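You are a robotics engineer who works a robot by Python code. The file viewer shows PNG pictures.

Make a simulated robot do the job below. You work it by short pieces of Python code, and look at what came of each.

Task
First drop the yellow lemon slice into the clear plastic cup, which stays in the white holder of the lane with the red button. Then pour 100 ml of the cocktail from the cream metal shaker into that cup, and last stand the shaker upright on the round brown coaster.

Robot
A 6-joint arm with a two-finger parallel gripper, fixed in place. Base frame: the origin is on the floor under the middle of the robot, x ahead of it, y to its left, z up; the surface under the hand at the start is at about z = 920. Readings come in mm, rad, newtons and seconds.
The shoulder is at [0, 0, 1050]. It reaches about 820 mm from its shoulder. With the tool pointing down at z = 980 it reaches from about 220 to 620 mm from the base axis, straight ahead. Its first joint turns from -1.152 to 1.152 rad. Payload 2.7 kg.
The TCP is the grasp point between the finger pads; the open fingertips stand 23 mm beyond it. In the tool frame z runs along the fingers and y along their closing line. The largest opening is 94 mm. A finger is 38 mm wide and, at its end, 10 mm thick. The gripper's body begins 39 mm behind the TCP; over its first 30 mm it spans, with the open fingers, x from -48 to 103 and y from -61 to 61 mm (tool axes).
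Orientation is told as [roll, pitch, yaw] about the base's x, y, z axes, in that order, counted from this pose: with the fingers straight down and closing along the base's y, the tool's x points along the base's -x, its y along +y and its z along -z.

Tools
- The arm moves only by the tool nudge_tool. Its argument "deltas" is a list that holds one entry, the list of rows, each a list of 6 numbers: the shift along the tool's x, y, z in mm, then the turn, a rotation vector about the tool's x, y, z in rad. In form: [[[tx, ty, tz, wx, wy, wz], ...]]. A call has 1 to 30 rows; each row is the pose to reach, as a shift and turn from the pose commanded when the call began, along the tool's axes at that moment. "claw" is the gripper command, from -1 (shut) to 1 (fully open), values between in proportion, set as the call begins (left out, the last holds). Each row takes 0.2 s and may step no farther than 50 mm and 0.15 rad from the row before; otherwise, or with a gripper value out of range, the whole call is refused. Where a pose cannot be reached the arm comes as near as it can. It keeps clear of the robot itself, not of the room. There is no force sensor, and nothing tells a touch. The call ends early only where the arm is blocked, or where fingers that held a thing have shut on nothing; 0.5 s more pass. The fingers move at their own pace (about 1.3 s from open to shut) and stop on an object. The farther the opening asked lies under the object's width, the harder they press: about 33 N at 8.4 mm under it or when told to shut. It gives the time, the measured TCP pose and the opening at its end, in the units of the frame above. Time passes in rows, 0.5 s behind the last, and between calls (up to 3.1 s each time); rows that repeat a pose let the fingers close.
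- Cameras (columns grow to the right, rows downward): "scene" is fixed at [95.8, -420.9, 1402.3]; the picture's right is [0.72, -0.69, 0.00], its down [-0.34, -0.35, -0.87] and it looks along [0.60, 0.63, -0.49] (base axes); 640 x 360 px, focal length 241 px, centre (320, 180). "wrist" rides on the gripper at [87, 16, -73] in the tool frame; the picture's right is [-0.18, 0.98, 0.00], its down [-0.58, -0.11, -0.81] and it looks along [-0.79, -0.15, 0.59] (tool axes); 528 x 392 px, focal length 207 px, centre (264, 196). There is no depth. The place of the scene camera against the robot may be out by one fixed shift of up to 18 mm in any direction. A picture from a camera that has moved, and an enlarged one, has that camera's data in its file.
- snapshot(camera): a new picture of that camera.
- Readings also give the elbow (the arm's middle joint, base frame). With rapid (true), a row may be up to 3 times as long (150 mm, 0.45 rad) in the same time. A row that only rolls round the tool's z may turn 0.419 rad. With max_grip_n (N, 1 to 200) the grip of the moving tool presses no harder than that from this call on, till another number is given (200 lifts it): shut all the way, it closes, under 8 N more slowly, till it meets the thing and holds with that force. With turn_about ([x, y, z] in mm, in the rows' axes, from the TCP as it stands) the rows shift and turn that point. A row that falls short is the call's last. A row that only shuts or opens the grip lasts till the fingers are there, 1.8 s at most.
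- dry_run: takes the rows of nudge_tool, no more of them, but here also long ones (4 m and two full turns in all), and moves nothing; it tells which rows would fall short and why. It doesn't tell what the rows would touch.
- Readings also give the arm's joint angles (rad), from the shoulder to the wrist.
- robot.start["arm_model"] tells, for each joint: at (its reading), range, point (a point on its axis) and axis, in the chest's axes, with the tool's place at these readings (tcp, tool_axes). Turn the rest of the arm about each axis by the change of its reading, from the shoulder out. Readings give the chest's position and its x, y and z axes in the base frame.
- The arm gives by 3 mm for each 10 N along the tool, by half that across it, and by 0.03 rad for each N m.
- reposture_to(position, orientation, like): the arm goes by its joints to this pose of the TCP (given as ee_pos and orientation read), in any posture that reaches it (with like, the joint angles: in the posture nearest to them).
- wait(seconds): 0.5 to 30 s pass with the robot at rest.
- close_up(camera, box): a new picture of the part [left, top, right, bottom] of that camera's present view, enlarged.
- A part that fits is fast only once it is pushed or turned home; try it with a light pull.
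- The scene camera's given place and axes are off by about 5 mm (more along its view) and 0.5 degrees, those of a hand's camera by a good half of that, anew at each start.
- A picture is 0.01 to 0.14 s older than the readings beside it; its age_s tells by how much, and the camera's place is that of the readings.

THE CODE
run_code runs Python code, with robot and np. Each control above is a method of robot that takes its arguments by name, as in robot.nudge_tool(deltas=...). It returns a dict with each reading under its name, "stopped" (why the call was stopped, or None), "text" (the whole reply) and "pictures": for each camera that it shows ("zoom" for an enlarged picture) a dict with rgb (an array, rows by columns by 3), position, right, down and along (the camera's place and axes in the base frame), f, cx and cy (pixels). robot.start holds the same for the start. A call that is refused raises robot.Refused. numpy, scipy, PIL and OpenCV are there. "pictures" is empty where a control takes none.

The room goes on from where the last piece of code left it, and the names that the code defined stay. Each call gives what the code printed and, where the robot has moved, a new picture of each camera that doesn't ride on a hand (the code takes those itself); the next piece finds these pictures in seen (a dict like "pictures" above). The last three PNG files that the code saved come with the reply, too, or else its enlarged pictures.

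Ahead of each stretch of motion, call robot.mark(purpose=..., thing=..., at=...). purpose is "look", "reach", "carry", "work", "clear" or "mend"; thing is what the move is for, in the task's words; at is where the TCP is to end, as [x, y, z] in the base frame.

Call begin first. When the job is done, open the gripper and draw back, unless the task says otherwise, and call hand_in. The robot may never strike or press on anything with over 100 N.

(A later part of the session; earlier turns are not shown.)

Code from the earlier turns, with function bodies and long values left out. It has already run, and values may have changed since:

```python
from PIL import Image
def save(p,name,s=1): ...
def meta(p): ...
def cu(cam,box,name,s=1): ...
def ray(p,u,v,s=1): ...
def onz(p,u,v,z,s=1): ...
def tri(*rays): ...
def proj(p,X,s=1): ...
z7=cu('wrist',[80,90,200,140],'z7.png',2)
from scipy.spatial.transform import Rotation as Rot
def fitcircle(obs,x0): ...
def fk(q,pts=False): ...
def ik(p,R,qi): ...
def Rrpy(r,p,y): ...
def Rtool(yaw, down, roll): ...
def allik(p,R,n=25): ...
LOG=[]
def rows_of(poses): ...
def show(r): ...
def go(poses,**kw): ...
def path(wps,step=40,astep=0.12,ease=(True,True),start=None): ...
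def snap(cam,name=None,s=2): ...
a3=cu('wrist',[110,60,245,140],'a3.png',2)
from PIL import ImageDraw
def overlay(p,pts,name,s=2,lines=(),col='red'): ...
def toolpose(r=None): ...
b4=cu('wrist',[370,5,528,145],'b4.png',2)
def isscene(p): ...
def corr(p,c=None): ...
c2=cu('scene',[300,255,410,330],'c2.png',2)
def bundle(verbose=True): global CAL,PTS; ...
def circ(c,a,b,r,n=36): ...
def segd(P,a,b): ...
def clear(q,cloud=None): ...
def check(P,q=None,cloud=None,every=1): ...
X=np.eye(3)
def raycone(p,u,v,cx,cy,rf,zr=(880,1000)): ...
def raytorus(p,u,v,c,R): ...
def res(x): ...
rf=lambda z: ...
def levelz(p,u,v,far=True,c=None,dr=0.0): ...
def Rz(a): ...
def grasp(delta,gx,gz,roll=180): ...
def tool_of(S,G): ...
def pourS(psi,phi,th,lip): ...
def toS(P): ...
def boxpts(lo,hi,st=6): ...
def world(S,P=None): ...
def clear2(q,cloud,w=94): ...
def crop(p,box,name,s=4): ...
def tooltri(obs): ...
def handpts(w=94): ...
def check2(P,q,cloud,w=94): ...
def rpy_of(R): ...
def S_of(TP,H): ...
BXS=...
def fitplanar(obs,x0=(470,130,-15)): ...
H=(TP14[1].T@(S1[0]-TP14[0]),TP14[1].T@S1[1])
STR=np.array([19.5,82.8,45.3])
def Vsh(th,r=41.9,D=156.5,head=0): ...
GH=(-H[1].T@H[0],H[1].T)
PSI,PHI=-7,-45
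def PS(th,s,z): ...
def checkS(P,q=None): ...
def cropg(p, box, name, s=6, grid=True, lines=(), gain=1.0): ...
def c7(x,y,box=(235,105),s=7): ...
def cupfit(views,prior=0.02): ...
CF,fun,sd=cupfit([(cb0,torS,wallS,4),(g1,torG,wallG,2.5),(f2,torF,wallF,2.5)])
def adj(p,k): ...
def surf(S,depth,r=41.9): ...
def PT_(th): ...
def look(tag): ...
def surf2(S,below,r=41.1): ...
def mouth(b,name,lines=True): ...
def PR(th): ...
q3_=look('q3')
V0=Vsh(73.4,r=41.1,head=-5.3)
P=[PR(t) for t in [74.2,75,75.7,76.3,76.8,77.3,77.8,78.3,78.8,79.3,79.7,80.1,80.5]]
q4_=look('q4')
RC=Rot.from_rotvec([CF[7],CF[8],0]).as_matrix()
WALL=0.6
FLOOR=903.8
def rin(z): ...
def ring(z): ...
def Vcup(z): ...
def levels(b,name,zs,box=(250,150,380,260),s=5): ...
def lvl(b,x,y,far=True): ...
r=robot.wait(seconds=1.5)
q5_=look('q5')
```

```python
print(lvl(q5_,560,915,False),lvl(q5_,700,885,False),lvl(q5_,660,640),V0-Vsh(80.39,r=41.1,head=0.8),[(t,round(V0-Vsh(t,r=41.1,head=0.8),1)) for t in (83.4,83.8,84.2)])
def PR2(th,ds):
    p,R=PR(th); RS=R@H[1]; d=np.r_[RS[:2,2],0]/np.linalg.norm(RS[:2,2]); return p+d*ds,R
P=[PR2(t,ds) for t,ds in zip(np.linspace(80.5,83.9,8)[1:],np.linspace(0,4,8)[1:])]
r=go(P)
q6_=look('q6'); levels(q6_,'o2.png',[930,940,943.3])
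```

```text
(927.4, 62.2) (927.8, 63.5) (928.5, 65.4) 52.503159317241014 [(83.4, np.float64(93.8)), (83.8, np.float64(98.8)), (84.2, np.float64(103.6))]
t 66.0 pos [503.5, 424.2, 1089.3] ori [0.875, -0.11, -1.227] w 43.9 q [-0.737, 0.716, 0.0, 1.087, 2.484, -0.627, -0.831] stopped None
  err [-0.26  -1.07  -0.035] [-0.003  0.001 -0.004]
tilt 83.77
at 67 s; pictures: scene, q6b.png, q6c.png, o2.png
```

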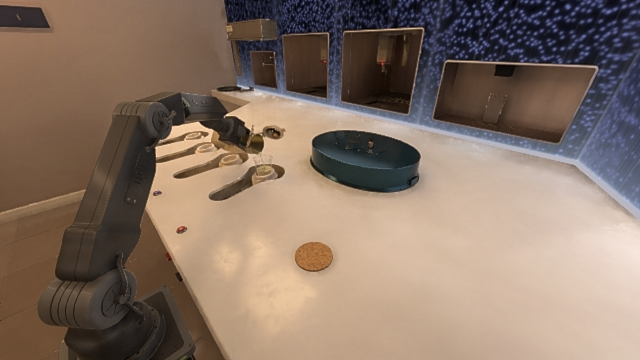

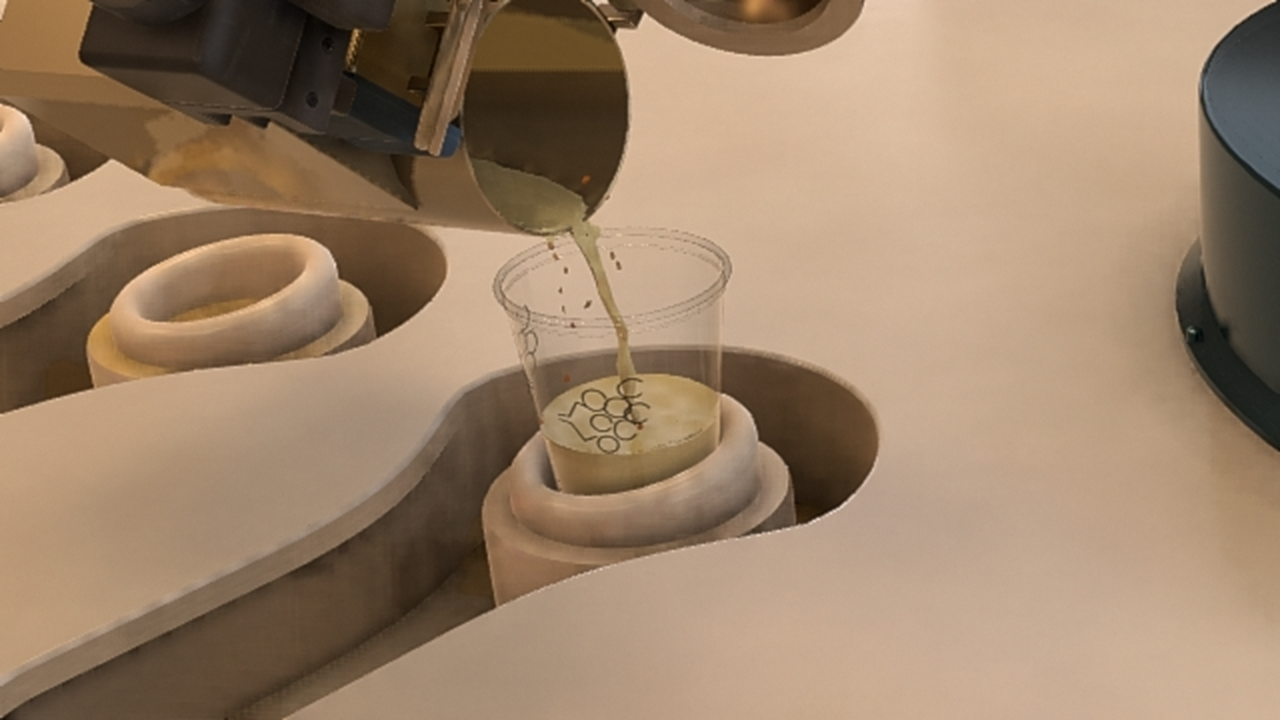

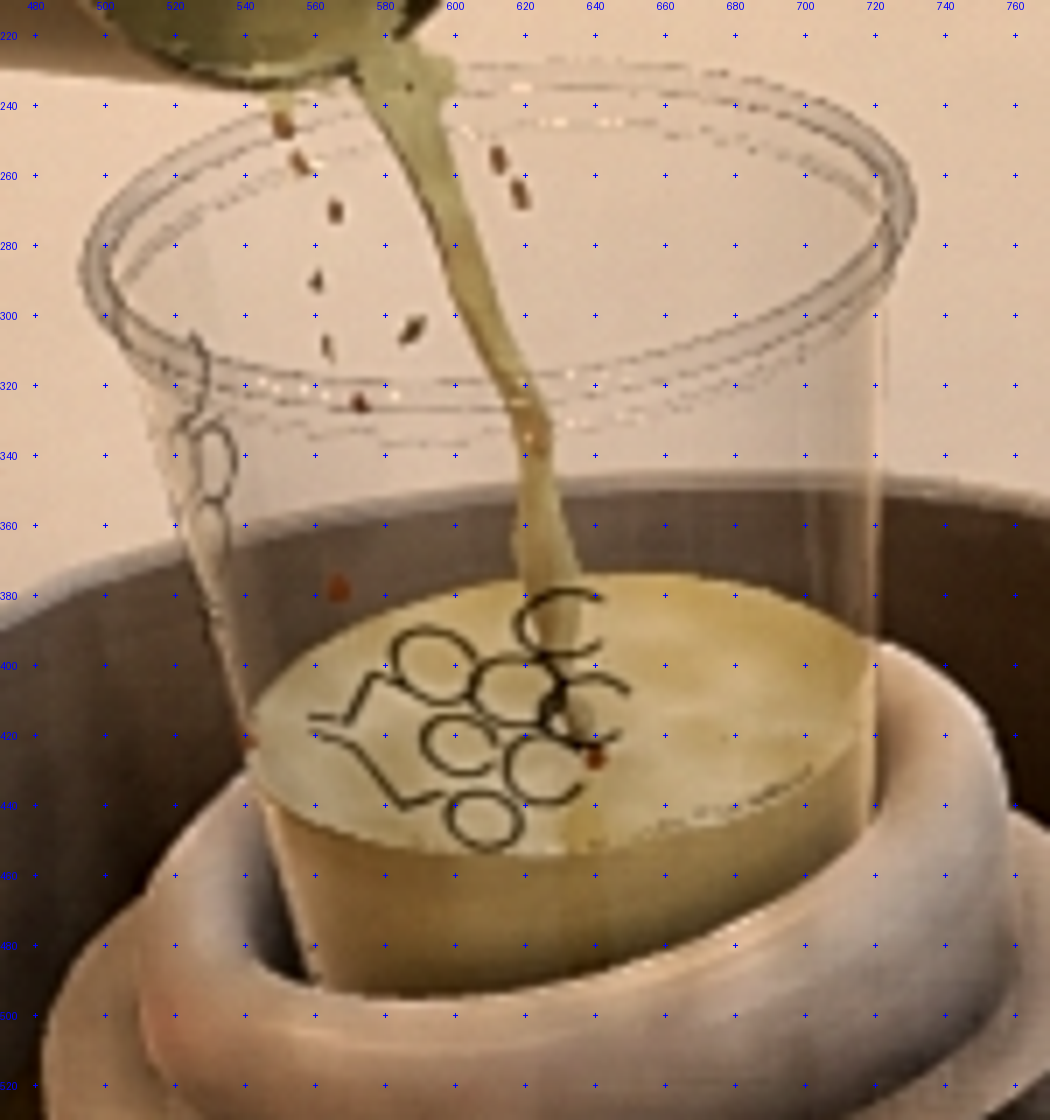

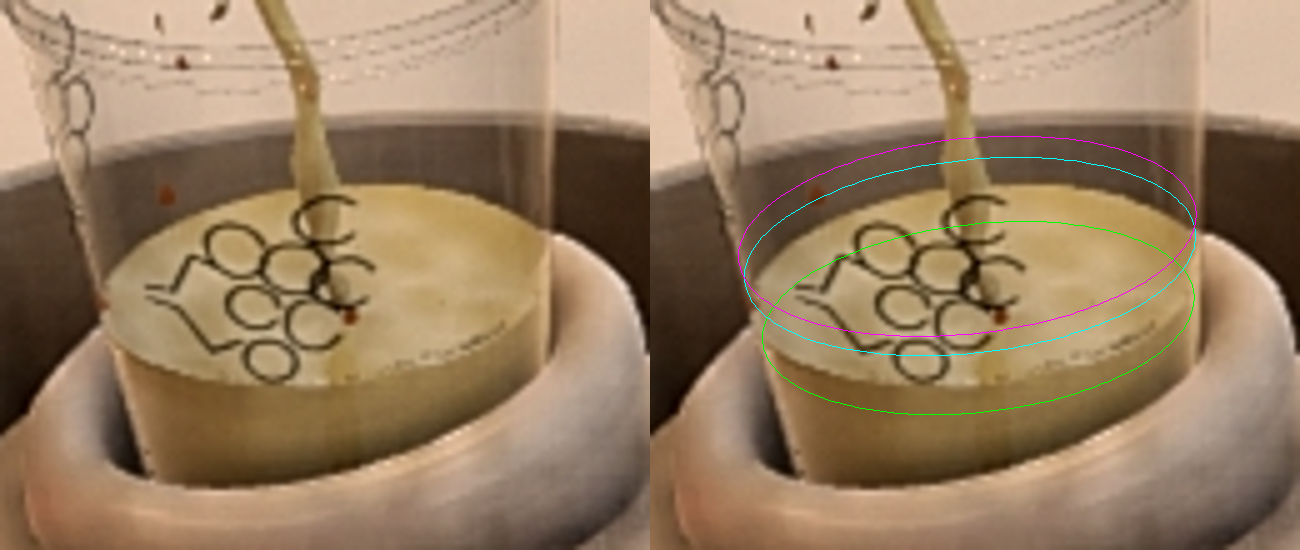

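```python
def faredge(b):
    a=b['rgb'].astype(float); out=[]
    for u in range(322,342,2):
        col=a[176:196,u-1:u+2].mean(1); y=col[:,0]+col[:,1]-col[:,2]; g=np.diff(y); i=g.argmax()
        lo,hi=max(i-2,0),min(i+3,len(g)); w=np.clip(g[lo:hi],0,None); v=176+1+(np.arange(lo,hi)*w).sum()/w.sum()
        out.append(lvl(b,(u+0.5-235)*7,(v-105)*7))
    return np.median(out,0)
q7_=look('q7'); levels(q7_,'o2.png',[930,940,943.3]); mouth(q7_,'o1.png')
print(faredge(q6_),faredge(q7_))
```

```text
tilt 83.77
[936.  88.] [943.2  111.25]
at 70 s; pictures: q7c.png, o2.png, o1.png
```

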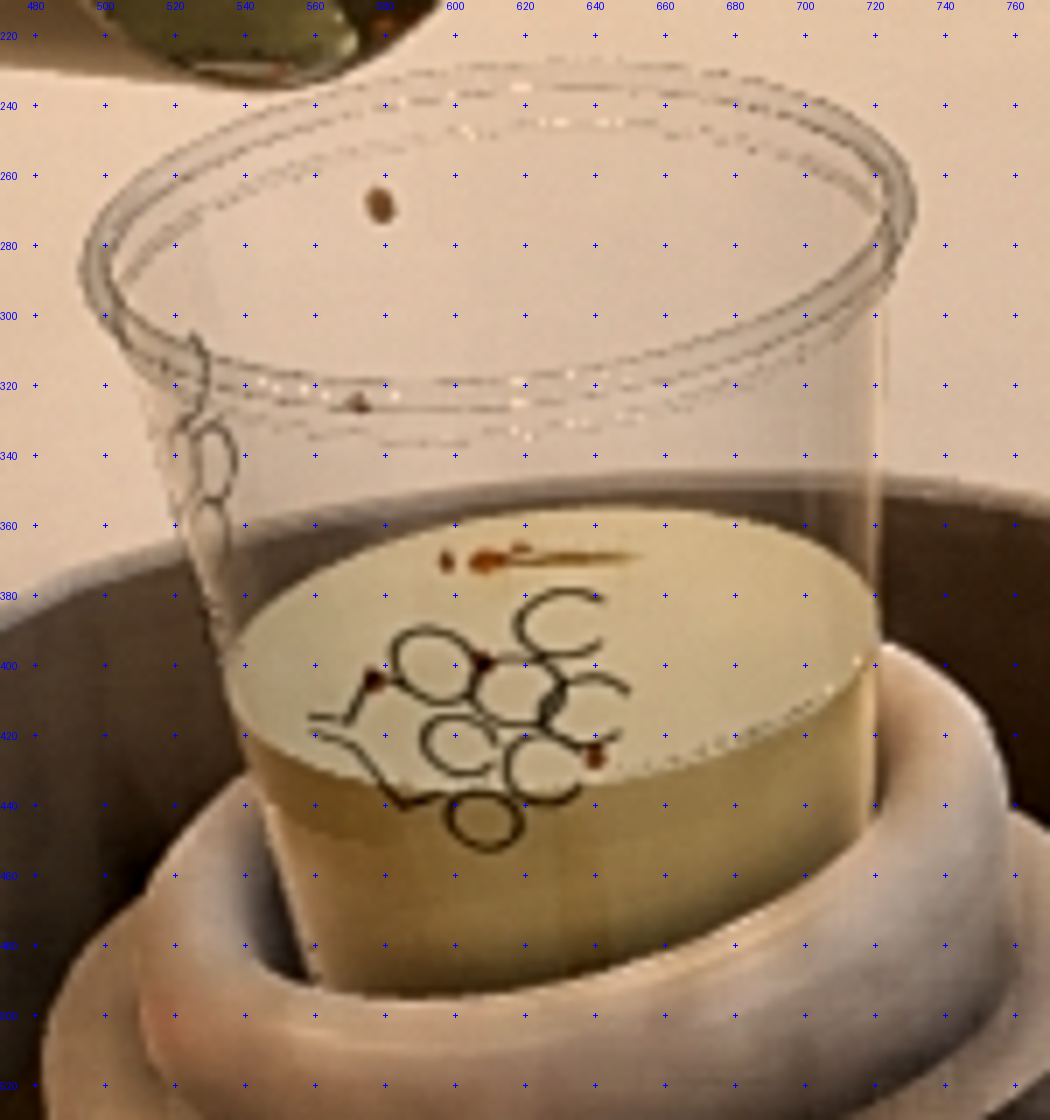

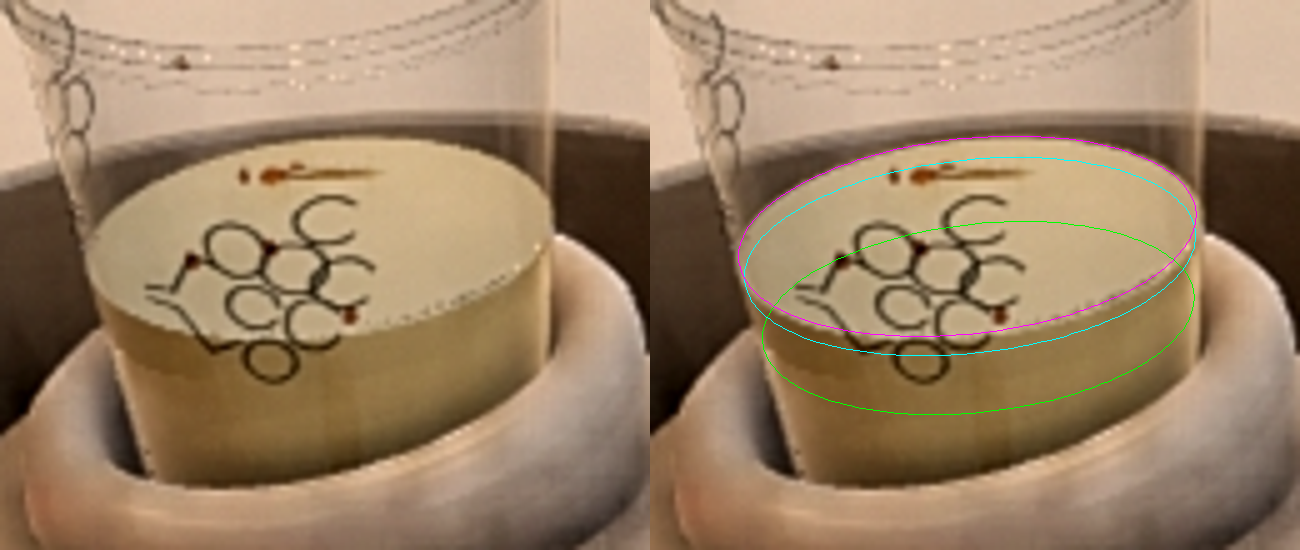

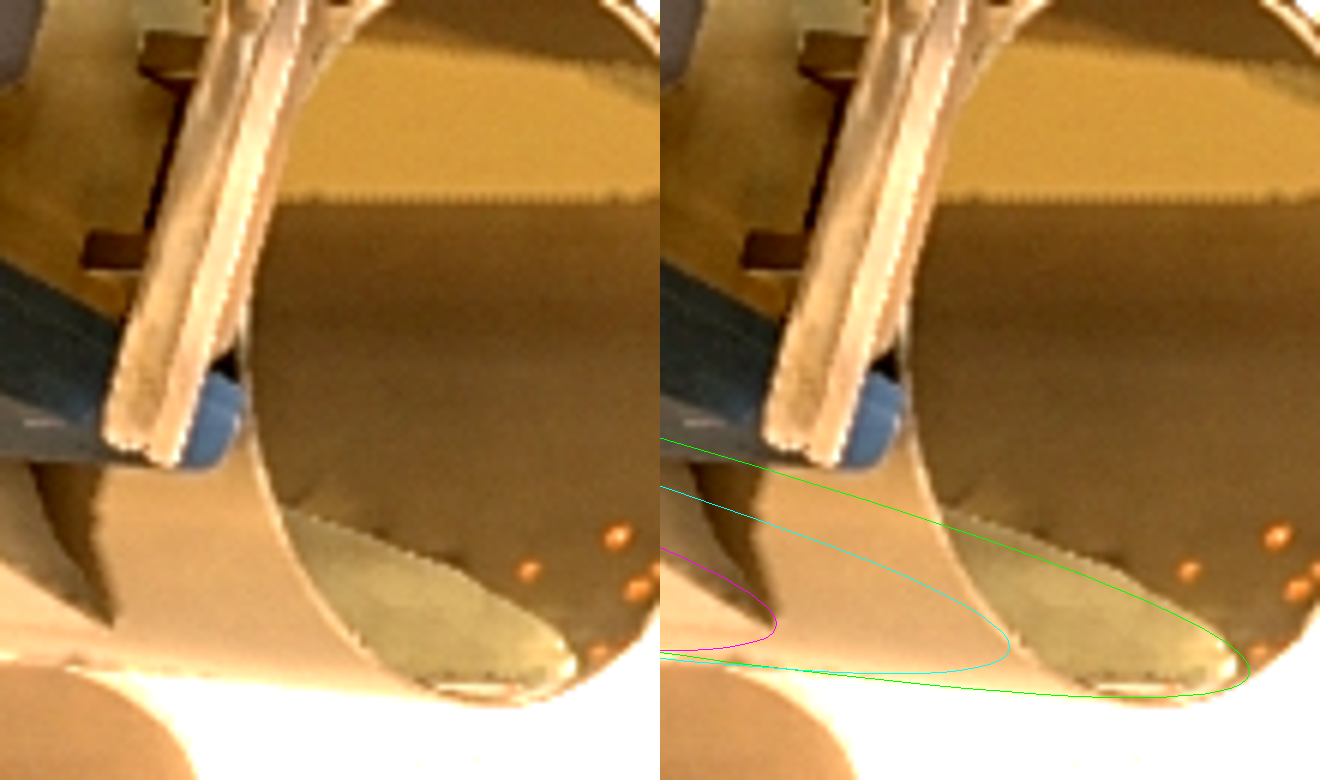

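```python
CO=fitcircle([(corr(a3),2,[(605,350),(992,410),(830,564),(760,200),(660,485),(930,270)]),(corr(b4),2,[(275,600),(440,745),(700,680),(900,535),(450,275),(700,118),(950,50)]),(corr(z7),2,[(612,330),(987,435),(740,227),(865,545)]),(corr(c2),2,[(64,20),(250,148),(150,128),(350,122),(427,10)])],[395,-93,925,50])[0]; print(CO)
PSF=-50
SF=(np.array([CO[0],CO[1],1079.7+5.3])+Rz(PSF)[:,0]*16,Rz(PSF))
pf,Rf=tool_of(SF,GH)
Pa=[PR2(t,ds) for t,ds in [(82.5,4),(80,4),(76.5,4),(72.5,3),(68,2)]]
WP=[tool_of(PS(58,-17,40),GH),tool_of(PS(46,-22,74),GH),tool_of(PS(32,-22,122),GH),
    tool_of(pourS(-9,PHI,14,[545,375,1172]),GH),
    tool_of(pourS(-14,PHI,2,[530,265,1178]),GH)]
P=Pa+path(WP,step=36,astep=0.11,ease=(False,False),start=Pa[-1])
P2=path([tool_of((np.array([475,120,1165.]),Rz(-28)),GH),tool_of((SF[0]+[12,40,50],Rz(-46)),GH),(pf+[0,0,16],Rf)],step=42,astep=0.1,ease=(False,True),start=P[-1])
print(len(P),len(P2)); qe=checkS(P+P2+[(pf,Rf)])
pr_,Rr_=tool_of(SF,grasp(10,-160,-5,0)); print(ik(pr_,Rr_,qe))
```

```text
[399.918 -93.133 925.765  50.171]
17 11
0 [ 503.  426. 1089.] step 1 [-0.74  0.71  1.09  2.49 -0.62 -0.86] 0.0 tilt 82.5 cup 12.6 zmin 986.6 1047
1 [ 501.  427. 1089.] step 2 [-0.74  0.71  1.09  2.48 -0.62 -0.92] 0.0 tilt 80.0 cup 11.9 zmin 980.5 1046
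2 [ 499.  429. 1089.] step 3 [-0.75  0.71  1.1   2.48 -0.62 -0.99] 0.0 tilt 76.5 cup 10.8 zmin 972.2 1046
3 [ 495.  431. 1088.] step 4 [-0.75  0.71  1.1   2.47 -0.63 -1.07] 0.0 tilt 72.5 cup 10.0 zmin 962.7 1045
4 [ 490.  433. 1088.] step 5 [-0.76  0.7   1.11  2.46 -0.63 -1.16] 0.0 tilt 68.0 cup 9.4 zmin 952.7 1044
5 [ 484.  439. 1093.] step 10 [-0.8   0.71  1.09  2.38 -0.68 -1.18] 0.0 tilt 62.2 cup 15.6 zmin 947.4 1049
6 [ 478.  446. 1100.] step 11 [-0.83  0.72  1.06  2.3  -0.74 -1.19] 0.0 tilt 56.4 cup 23.7 zmin 945.7 1056
7 [ 473.  454. 1110.] step 14 [-0.88  0.73  1.01  2.2  -0.82 -1.19] 0.0 tilt 50.3 cup 34.0 zmin 949.0 1067
8 [ 468.  459. 1121.] step 14 [-0.91  0.75  0.97  2.12 -0.89 -1.21] 0.0 tilt 44.2 cup 42.5 zmin 955.5 1080
9 [ 465.  464. 1134.] step 14 [-0.94  0.77  0.92  2.04 -0.96 -1.25] 0.0 tilt 38.1 cup 48.3 zmin 965.3 1081
10 [ 463.  466. 1147.] step 13 [-0.97  0.78  0.89  1.96 -1.01 -1.28] 0.0 tilt 32.0 cup 49.0 zmin 976.8 1082
11 [ 460.  459. 1160.] step 16 [-0.98  0.76  0.91  1.88 -1.06 -1.31] 0.0 tilt 26.0 cup 39.8 zmin 991.0 1084
12 [ 457.  441. 1173.] step 22 [-0.99  0.71  0.99  1.78 -1.08 -1.3 ] 0.0 tilt 19.9 cup 22.5 zmin 1006.6 1086
13 [ 454.  420. 1179.] step 23 [-0.99  0.65  1.1   1.67 -1.11 -1.27] 0.0 tilt 13.9 cup 26.0 zmin 1016.8 1082
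14 [ 450.  385. 1177.] step 34 [-0.97  0.59  1.25  1.57 -1.15 -1.22] 0.0 tilt 9.0 cup 30.8 zmin 1020.5 1074
15 [ 447.  351. 1173.] step 35 [-0.95  0.52  1.4   1.49 -1.17 -1.16] 0.0 tilt 5.2 cup 34.6 zmin 1020.9 1065
16 [ 444.  317. 1166.] step 35 [-0.93  0.47  1.53  1.42 -1.2  -1.09] 0.0 tilt 2.0 cup 48.2 zmin 1018.1 1054
17 [ 438.  278. 1163.] step 40 [-0.89  0.41  1.64  1.41 -1.23 -1.05] 0.0 tilt 1.5 cup 83.9 zmin 1016.0 1050
18 [ 432.  239. 1160.] step 40 [-0.85  0.35  1.75  1.39 -1.25 -1.  ] 0.0 tilt 1.1 cup 124.6 zmin 1013.3 1046
19 [ 426.  200. 1156.] step 40 [-0.81  0.3   1.84  1.38 -1.28 -0.96] 0.0 tilt 0.6 cup 167.0 zmin 1009.9 1042
20 [ 419.  161. 1151.] step 40 [-0.76  0.25  1.94  1.37 -1.29 -0.92] 0.0 tilt 0.1 cup 209.8 zmin 1006.1 1037
code40:25: RuntimeWarning: invalid value encountered in arccos
  print(i,p.round(0),'step',round(np.linalg.norm(p-pp)),q[idx].round(2),round(e,1),'tilt',np.degrees(np.arccos(S[1][2,2])).round(1),'cup',kdc.query(W)[0].min().round(1),'zmin',W[:,2].min().round(1),clear2(q,CUPD,44)[2]); pp=p
21 [ 411.  122. 1146.] step 40 [-0.7   0.21  2.01  1.36 -1.31 -0.89] 0.0 tilt nan cup 247.3 zmin 1001.7 1032
22 [ 402.   83. 1142.] step 40 [-0.64  0.17  2.09  1.36 -1.32 -0.85] 0.0 tilt 0.0 cup 280.9 zmin 997.0 1027
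23 [ 392.   45. 1136.] step 40 [-0.57  0.14  2.16  1.35 -1.33 -0.82] 0.0 tilt nan cup 315.5 zmin 991.3 1022
24 [ 382.    7. 1128.] step 40 [-0.49  0.12  2.21  1.33 -1.33 -0.78] 0.0 tilt 0.0 cup 350.4 zmin 983.3 1014
25 [ 374.  -29. 1114.] step 40 [-0.41  0.14  2.26  1.31 -1.34 -0.71] 0.0 tilt 0.0 cup 383.9 zmin 969.4 1000
26 [ 369.  -47. 1096.] step 27 [-0.36  0.19  2.29  1.28 -1.35 -0.63] 0.0 tilt nan cup 400.9 zmin 951.0 981
27 [ 367.  -56. 1086.] step 13 [-0.34  0.22  2.3   1.27 -1.36 -0.59] 0.0 tilt 0.0 cup 409.1 zmin 941.0 971
28 [ 367.  -56. 1070.] step 16 [-0.34  0.27  2.31  1.26 -1.38 -0.53] 0.0 tilt 0.0 cup 409.0 zmin 925.0 955
(array([-0.624,  0.084,  0.   ,  2.35 ,  1.63 , -1.391, -0.719]), np.float64(1.0986287500476156e-12))
at 70 s; pictures: none, as the robot has not moved
```

```python
PP=P+P2
t=robot.dry_run(deltas=[rows_of(PP)])['text']; print(t)
if 'every row' in t:
    robot.mark(purpose='carry',thing='cream metal shaker to the round brown coaster',at=[float(x) for x in pf.round()])
    r=go(PP)
    TP20=toolpose(); S=S_of(TP20,H); print(S[0],S[1][:,2])
    u1=robot.close_up(camera='scene',box=[200,150,420,290])['pictures']['zoom']
    overlay(corr(u1),world(S,STR[None]),'o1.png',lines=[world(S,l) for l in BXS]+[circ(CO[:3],X[0],X[1],50,72)])
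    w20=snap('wrist','w20.png')
    q8_=robot.close_up(camera='scene',box=[212,135,318,195])['pictures']['zoom']; save(q8_,'q8.png',2)
```

```text
every row is in reach
t 77.5 pos [367.3, -55.4, 1084.2] ori [0.528, -1.561, -1.405] w 43.9 q [-0.344, 0.215, 0.0, 2.304, 1.286, -1.361, -0.59] stopped None
  err [-0.107  0.281 -1.5  ] [ 0.011  0.001 -0.008]
[ 409.739 -105.591 1098.905] [ 0.001 -0.011  1.   ]
at 77 s; pictures: scene, o1.png, w20.png, q8.png
```

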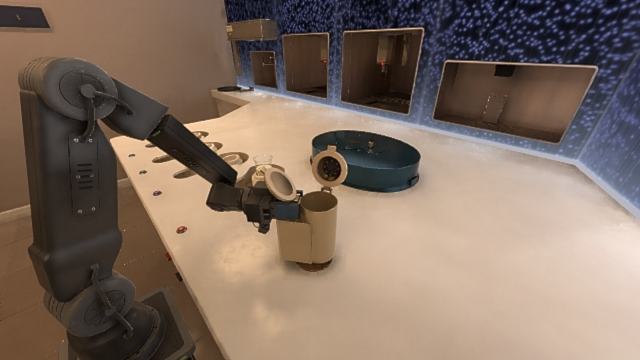

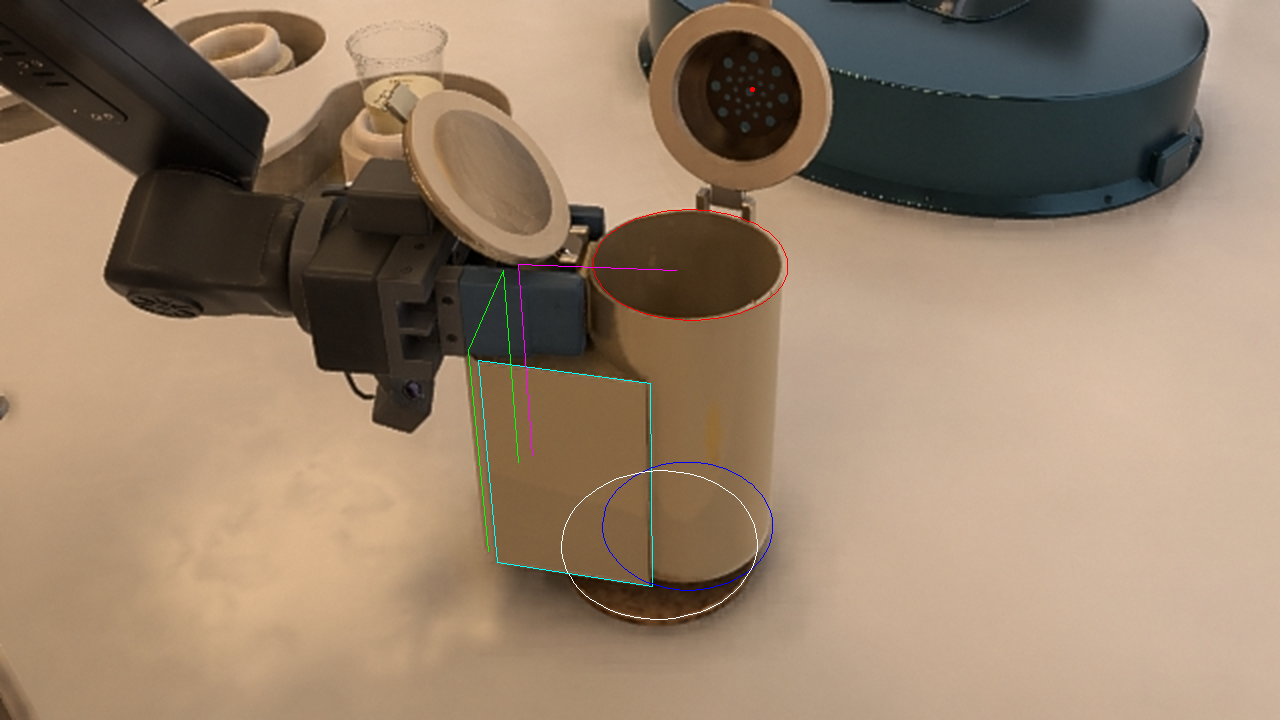

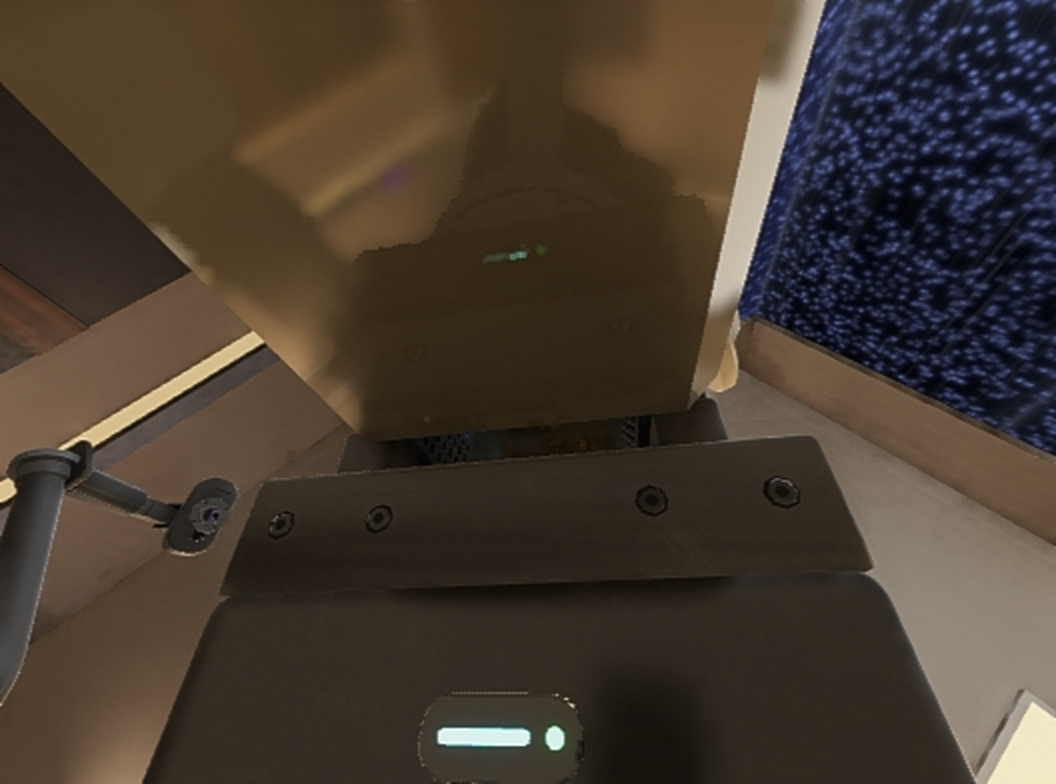

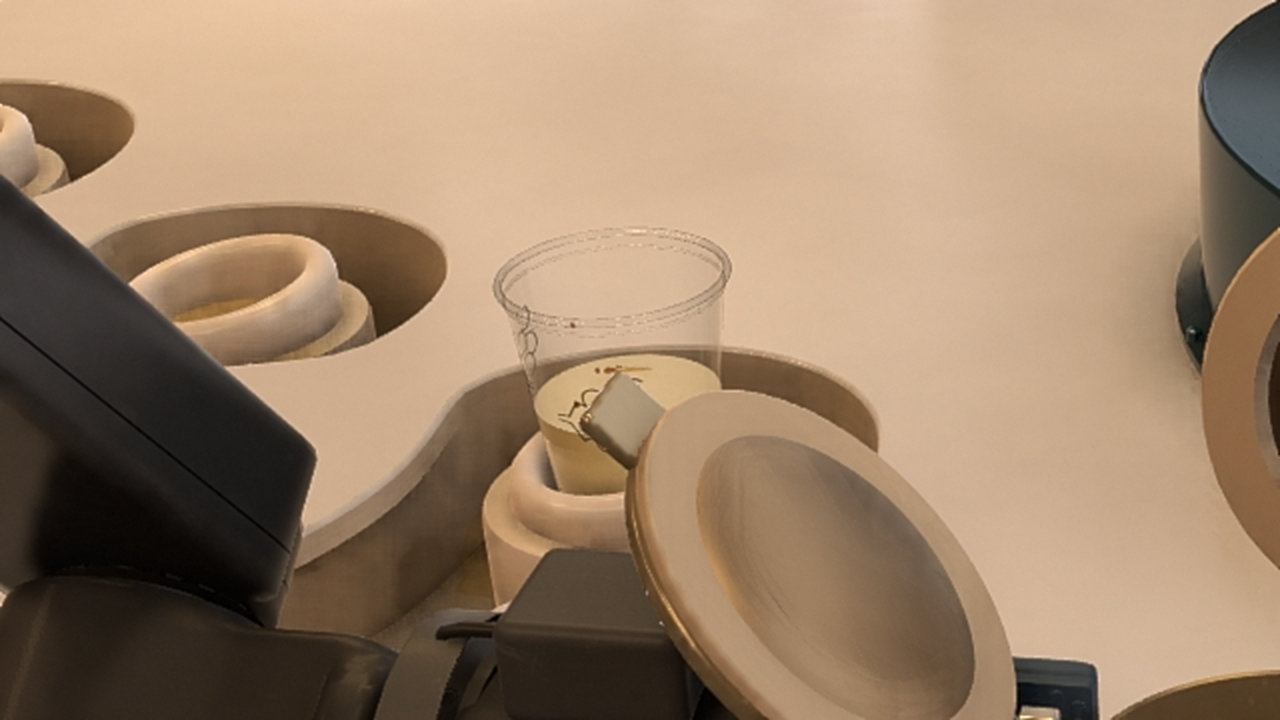

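```python
Rf2=Rot.from_rotvec([-0.006,0,0]).as_matrix()@Rf
pf2=pf+[0,0,0.3]
r=go(path([(pf2,Rf2)],step=7))
TP21=toolpose(); S=S_of(TP21,H); print(S[0],S[1][:,2])
if S[0][2]<1087:
    robot.mark(purpose='clear',thing='cream metal shaker',at=[float(x) for x in pr_.round()])
    r=go([(pf2,Rf2)],claw=0.5)
v1_=robot.close_up(camera='scene',box=[200,140,430,290])['pictures']['zoom']
overlay(corr(v1_),world(S,STR[None]),'o1.png',lines=[world(S,l) for l in BXS]+[circ(CO[:3],X[0],X[1],50,72)])
w21=snap('wrist','w21.png')
```

```text
t 78.9 pos [366.6, -54.8, 1071.6] ori [-2.697, -1.565, 1.823] w 43.9 q [-0.347, 0.272, 0.0, 2.311, 1.269, -1.393, -0.532] stopped None
  err [-0.807  0.881  1.6  ] [ 0.002 -0.002 -0.005]
[ 409.142 -104.632 1087.199] [-0.002  0.004  1.   ]
at 79 s; pictures: scene, o1.png, w21.png
```

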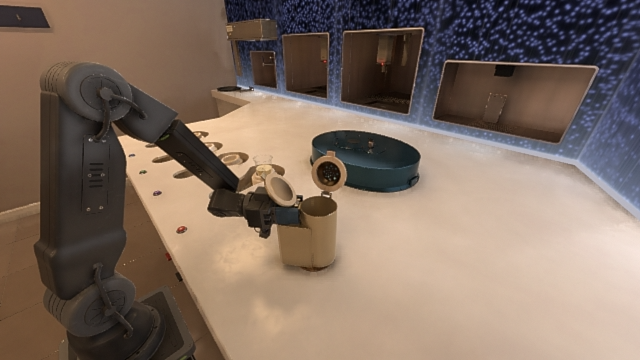

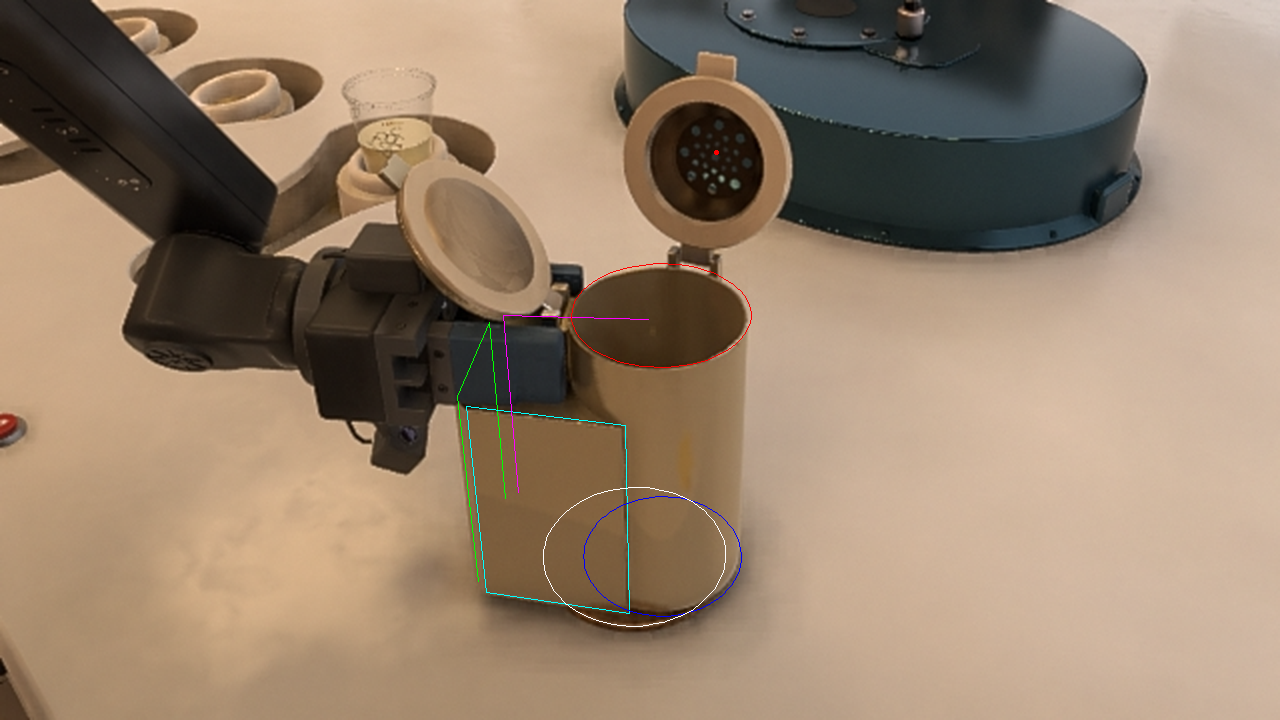

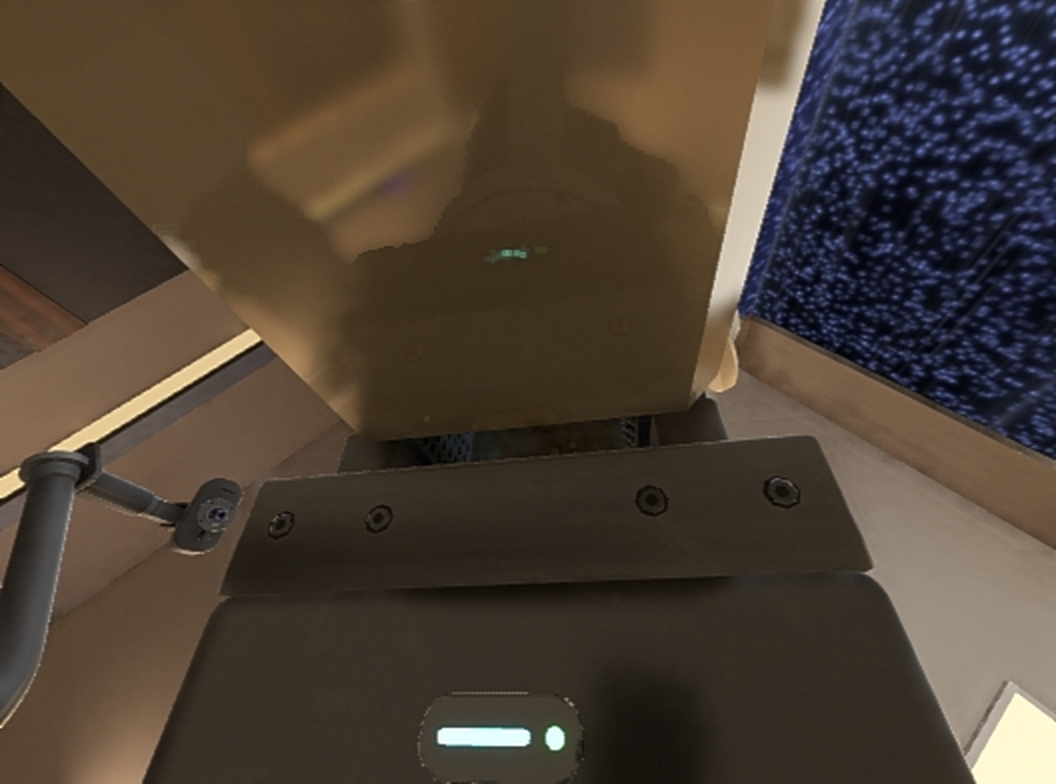

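```python
SP=(S[0].copy(),Rz(PSF))
pr_,Rr_=tool_of(SP,grasp(10,-190,-2,0))
Pw=[(pf2+[0,0,dz],Rf2) for dz in (1,2,3,3.3)]
Pb=path([(pf2+[0,0,3.8]-SP[1][:,0]*55,Rf2),(pr_,Rr_)],step=24,start=Pw[-1])
check2(Pw+Pb,np.array(LOG[-1]['joint angles']),world(SP),90)
t=robot.dry_run(deltas=[rows_of(Pw+Pb)])['text']; print(t)
if 'every row' in t:
    robot.mark(purpose='clear',thing='cream metal shaker',at=[float(x) for x in pr_.round()])
    r=go(Pw+Pb,claw=1)
    x1=robot.close_up(camera='scene',box=[200,140,430,290])['pictures']['zoom']
    overlay(corr(x1),world(SP,STR[None]),'o1.png',lines=[world(SP,l) for l in BXS]+[circ(CO[:3],X[0],X[1],50,72)])
    w22=snap('wrist','w22.png')
    q9_=robot.close_up(camera='scene',box=[212,135,318,195])['pictures']['zoom']; save(q9_,'q9.png',2); print(faredge(q9_))
```

```text
0 [ 367.  -56. 1071.] [-0.34  0.27  2.31  1.26 -1.39 -0.54] 0.0 [181.  75.  36.   5.   9.  32.] zmin 956
1 [ 367.  -56. 1072.] [-0.34  0.27  2.31  1.26 -1.39 -0.54] 0.0 [182.  75.  37.   6.   9.  32.] zmin 957
2 [ 367.  -56. 1073.] [-0.34  0.26  2.31  1.26 -1.38 -0.54] 0.0 [183.  74.  37.   6.   8.  32.] zmin 958
3 [ 367.  -56. 1073.] [-0.34  0.26  2.31  1.26 -1.38 -0.54] 0.0 [183.  74.  37.   6.   8.  32.] zmin 958
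4 [ 363.  -50. 1073.] [-0.36  0.26  2.32  1.28 -1.4  -0.55] 0.0 [185.  81.  44.   6.  15.  39.] zmin 958
5 [ 354.  -40. 1073.] [-0.41  0.25  2.33  1.32 -1.42 -0.55] 0.0 [188.  93.  58.   6.  27.  53.] zmin 959
6 [ 340.  -23. 1074.] [-0.48  0.23  2.35  1.38 -1.46 -0.55] 0.0 [192. 112.  77.   6.  41.  74.] zmin 959
7 [ 327.   -7. 1074.] [-0.55  0.21  2.36  1.45 -1.47 -0.57] 0.0 [199. 130.  92.  12.  56.  98.] zmin 961
8 [ 313.    9. 1076.] [-0.61  0.16  2.37  1.54 -1.46 -0.62] 0.0 [206. 147. 105.  33.  70. 123.] zmin 968
9 [ 300.   25. 1080.] [-0.67  0.11  2.36  1.63 -1.46 -0.68] 0.0 [212. 163. 120.  54.  86. 148.] zmin 976
10 [ 291.   36. 1084.] [-0.71  0.08  2.35  1.69 -1.46 -0.71] 0.0 [216. 174. 130.  62.  96. 165.] zmin 983
11 [ 287.   41. 1085.] [-0.73  0.07  2.35  1.71 -1.46 -0.73] 0.0 [217. 179. 135.  66. 102. 173.] zmin 986
every row is in reach
t 81.5 pos [286.6, 42.3, 1083.5] ori [-0.015, -1.393, -0.856] w 93.8 q [-0.74, 0.072, 0.0, 2.351, 1.719, -1.464, -0.728] stopped None
  err [-0.413  1.384 -1.699] [0.001 0.004 0.002]
[943.25 111.45]
at 82 s; pictures: scene, o1.png, w22.png, q9.png
```

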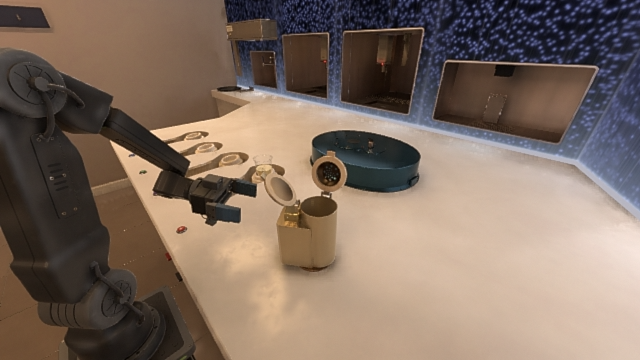

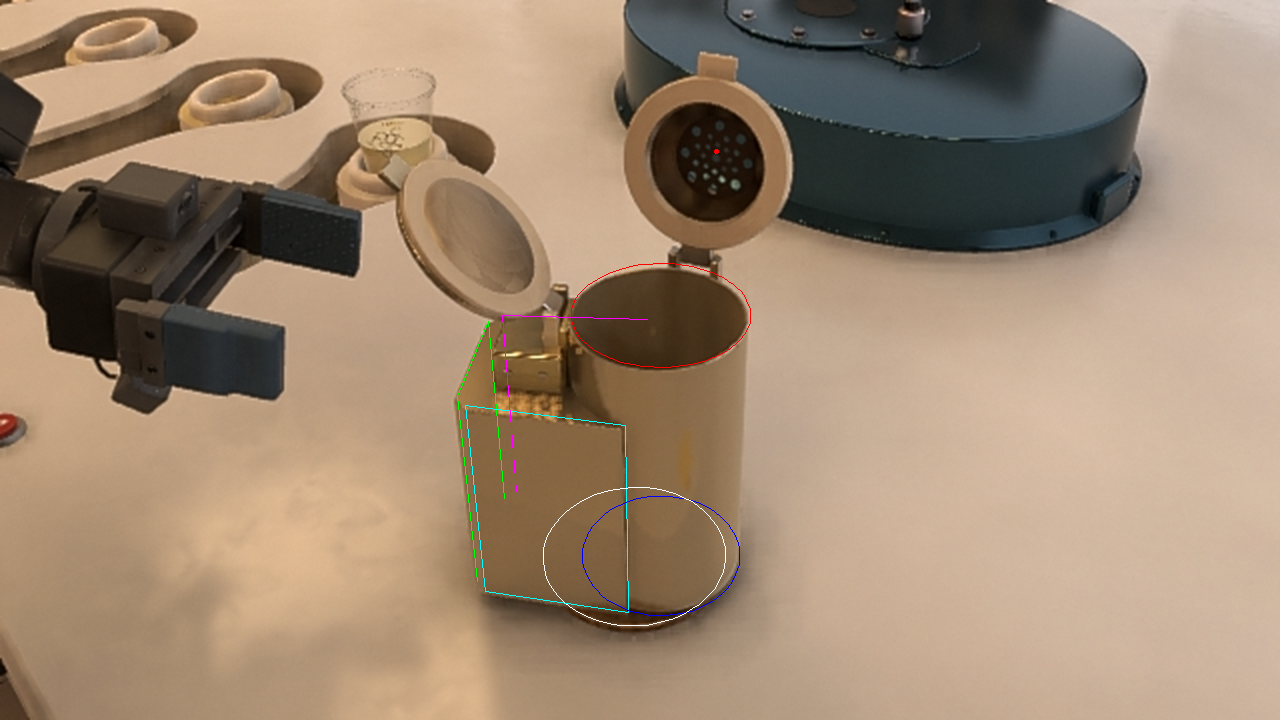

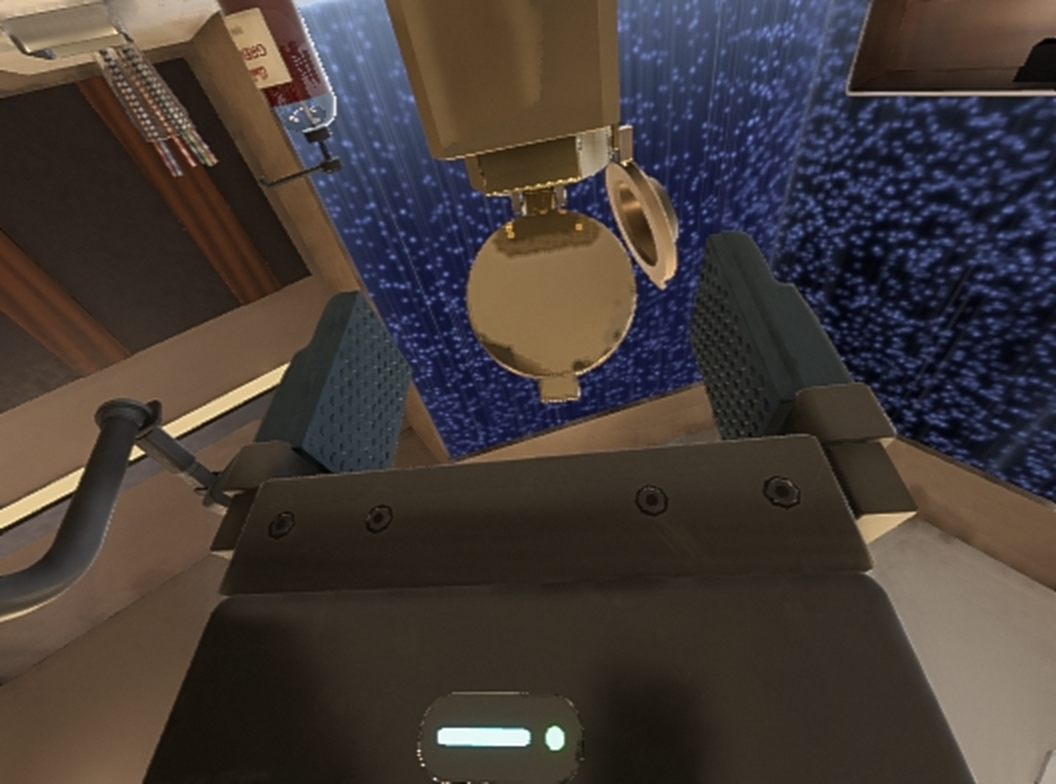

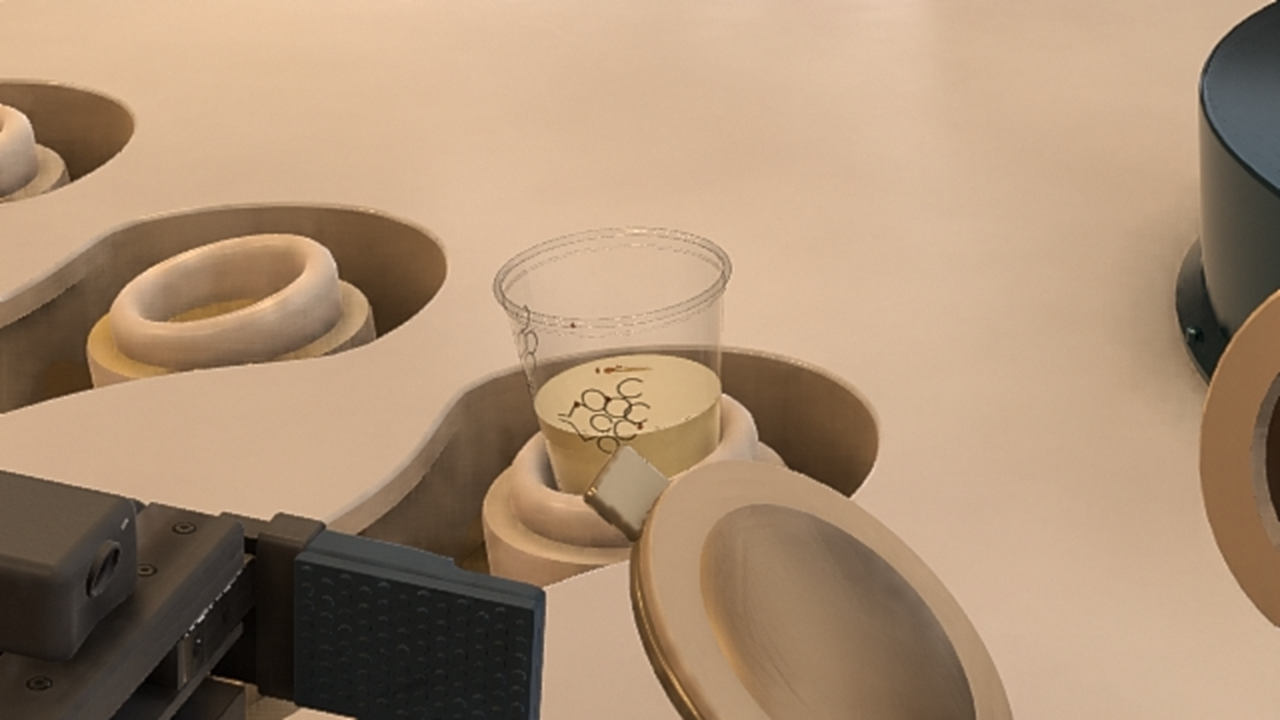

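Request:
hand_in()

```text
Handed in.
```

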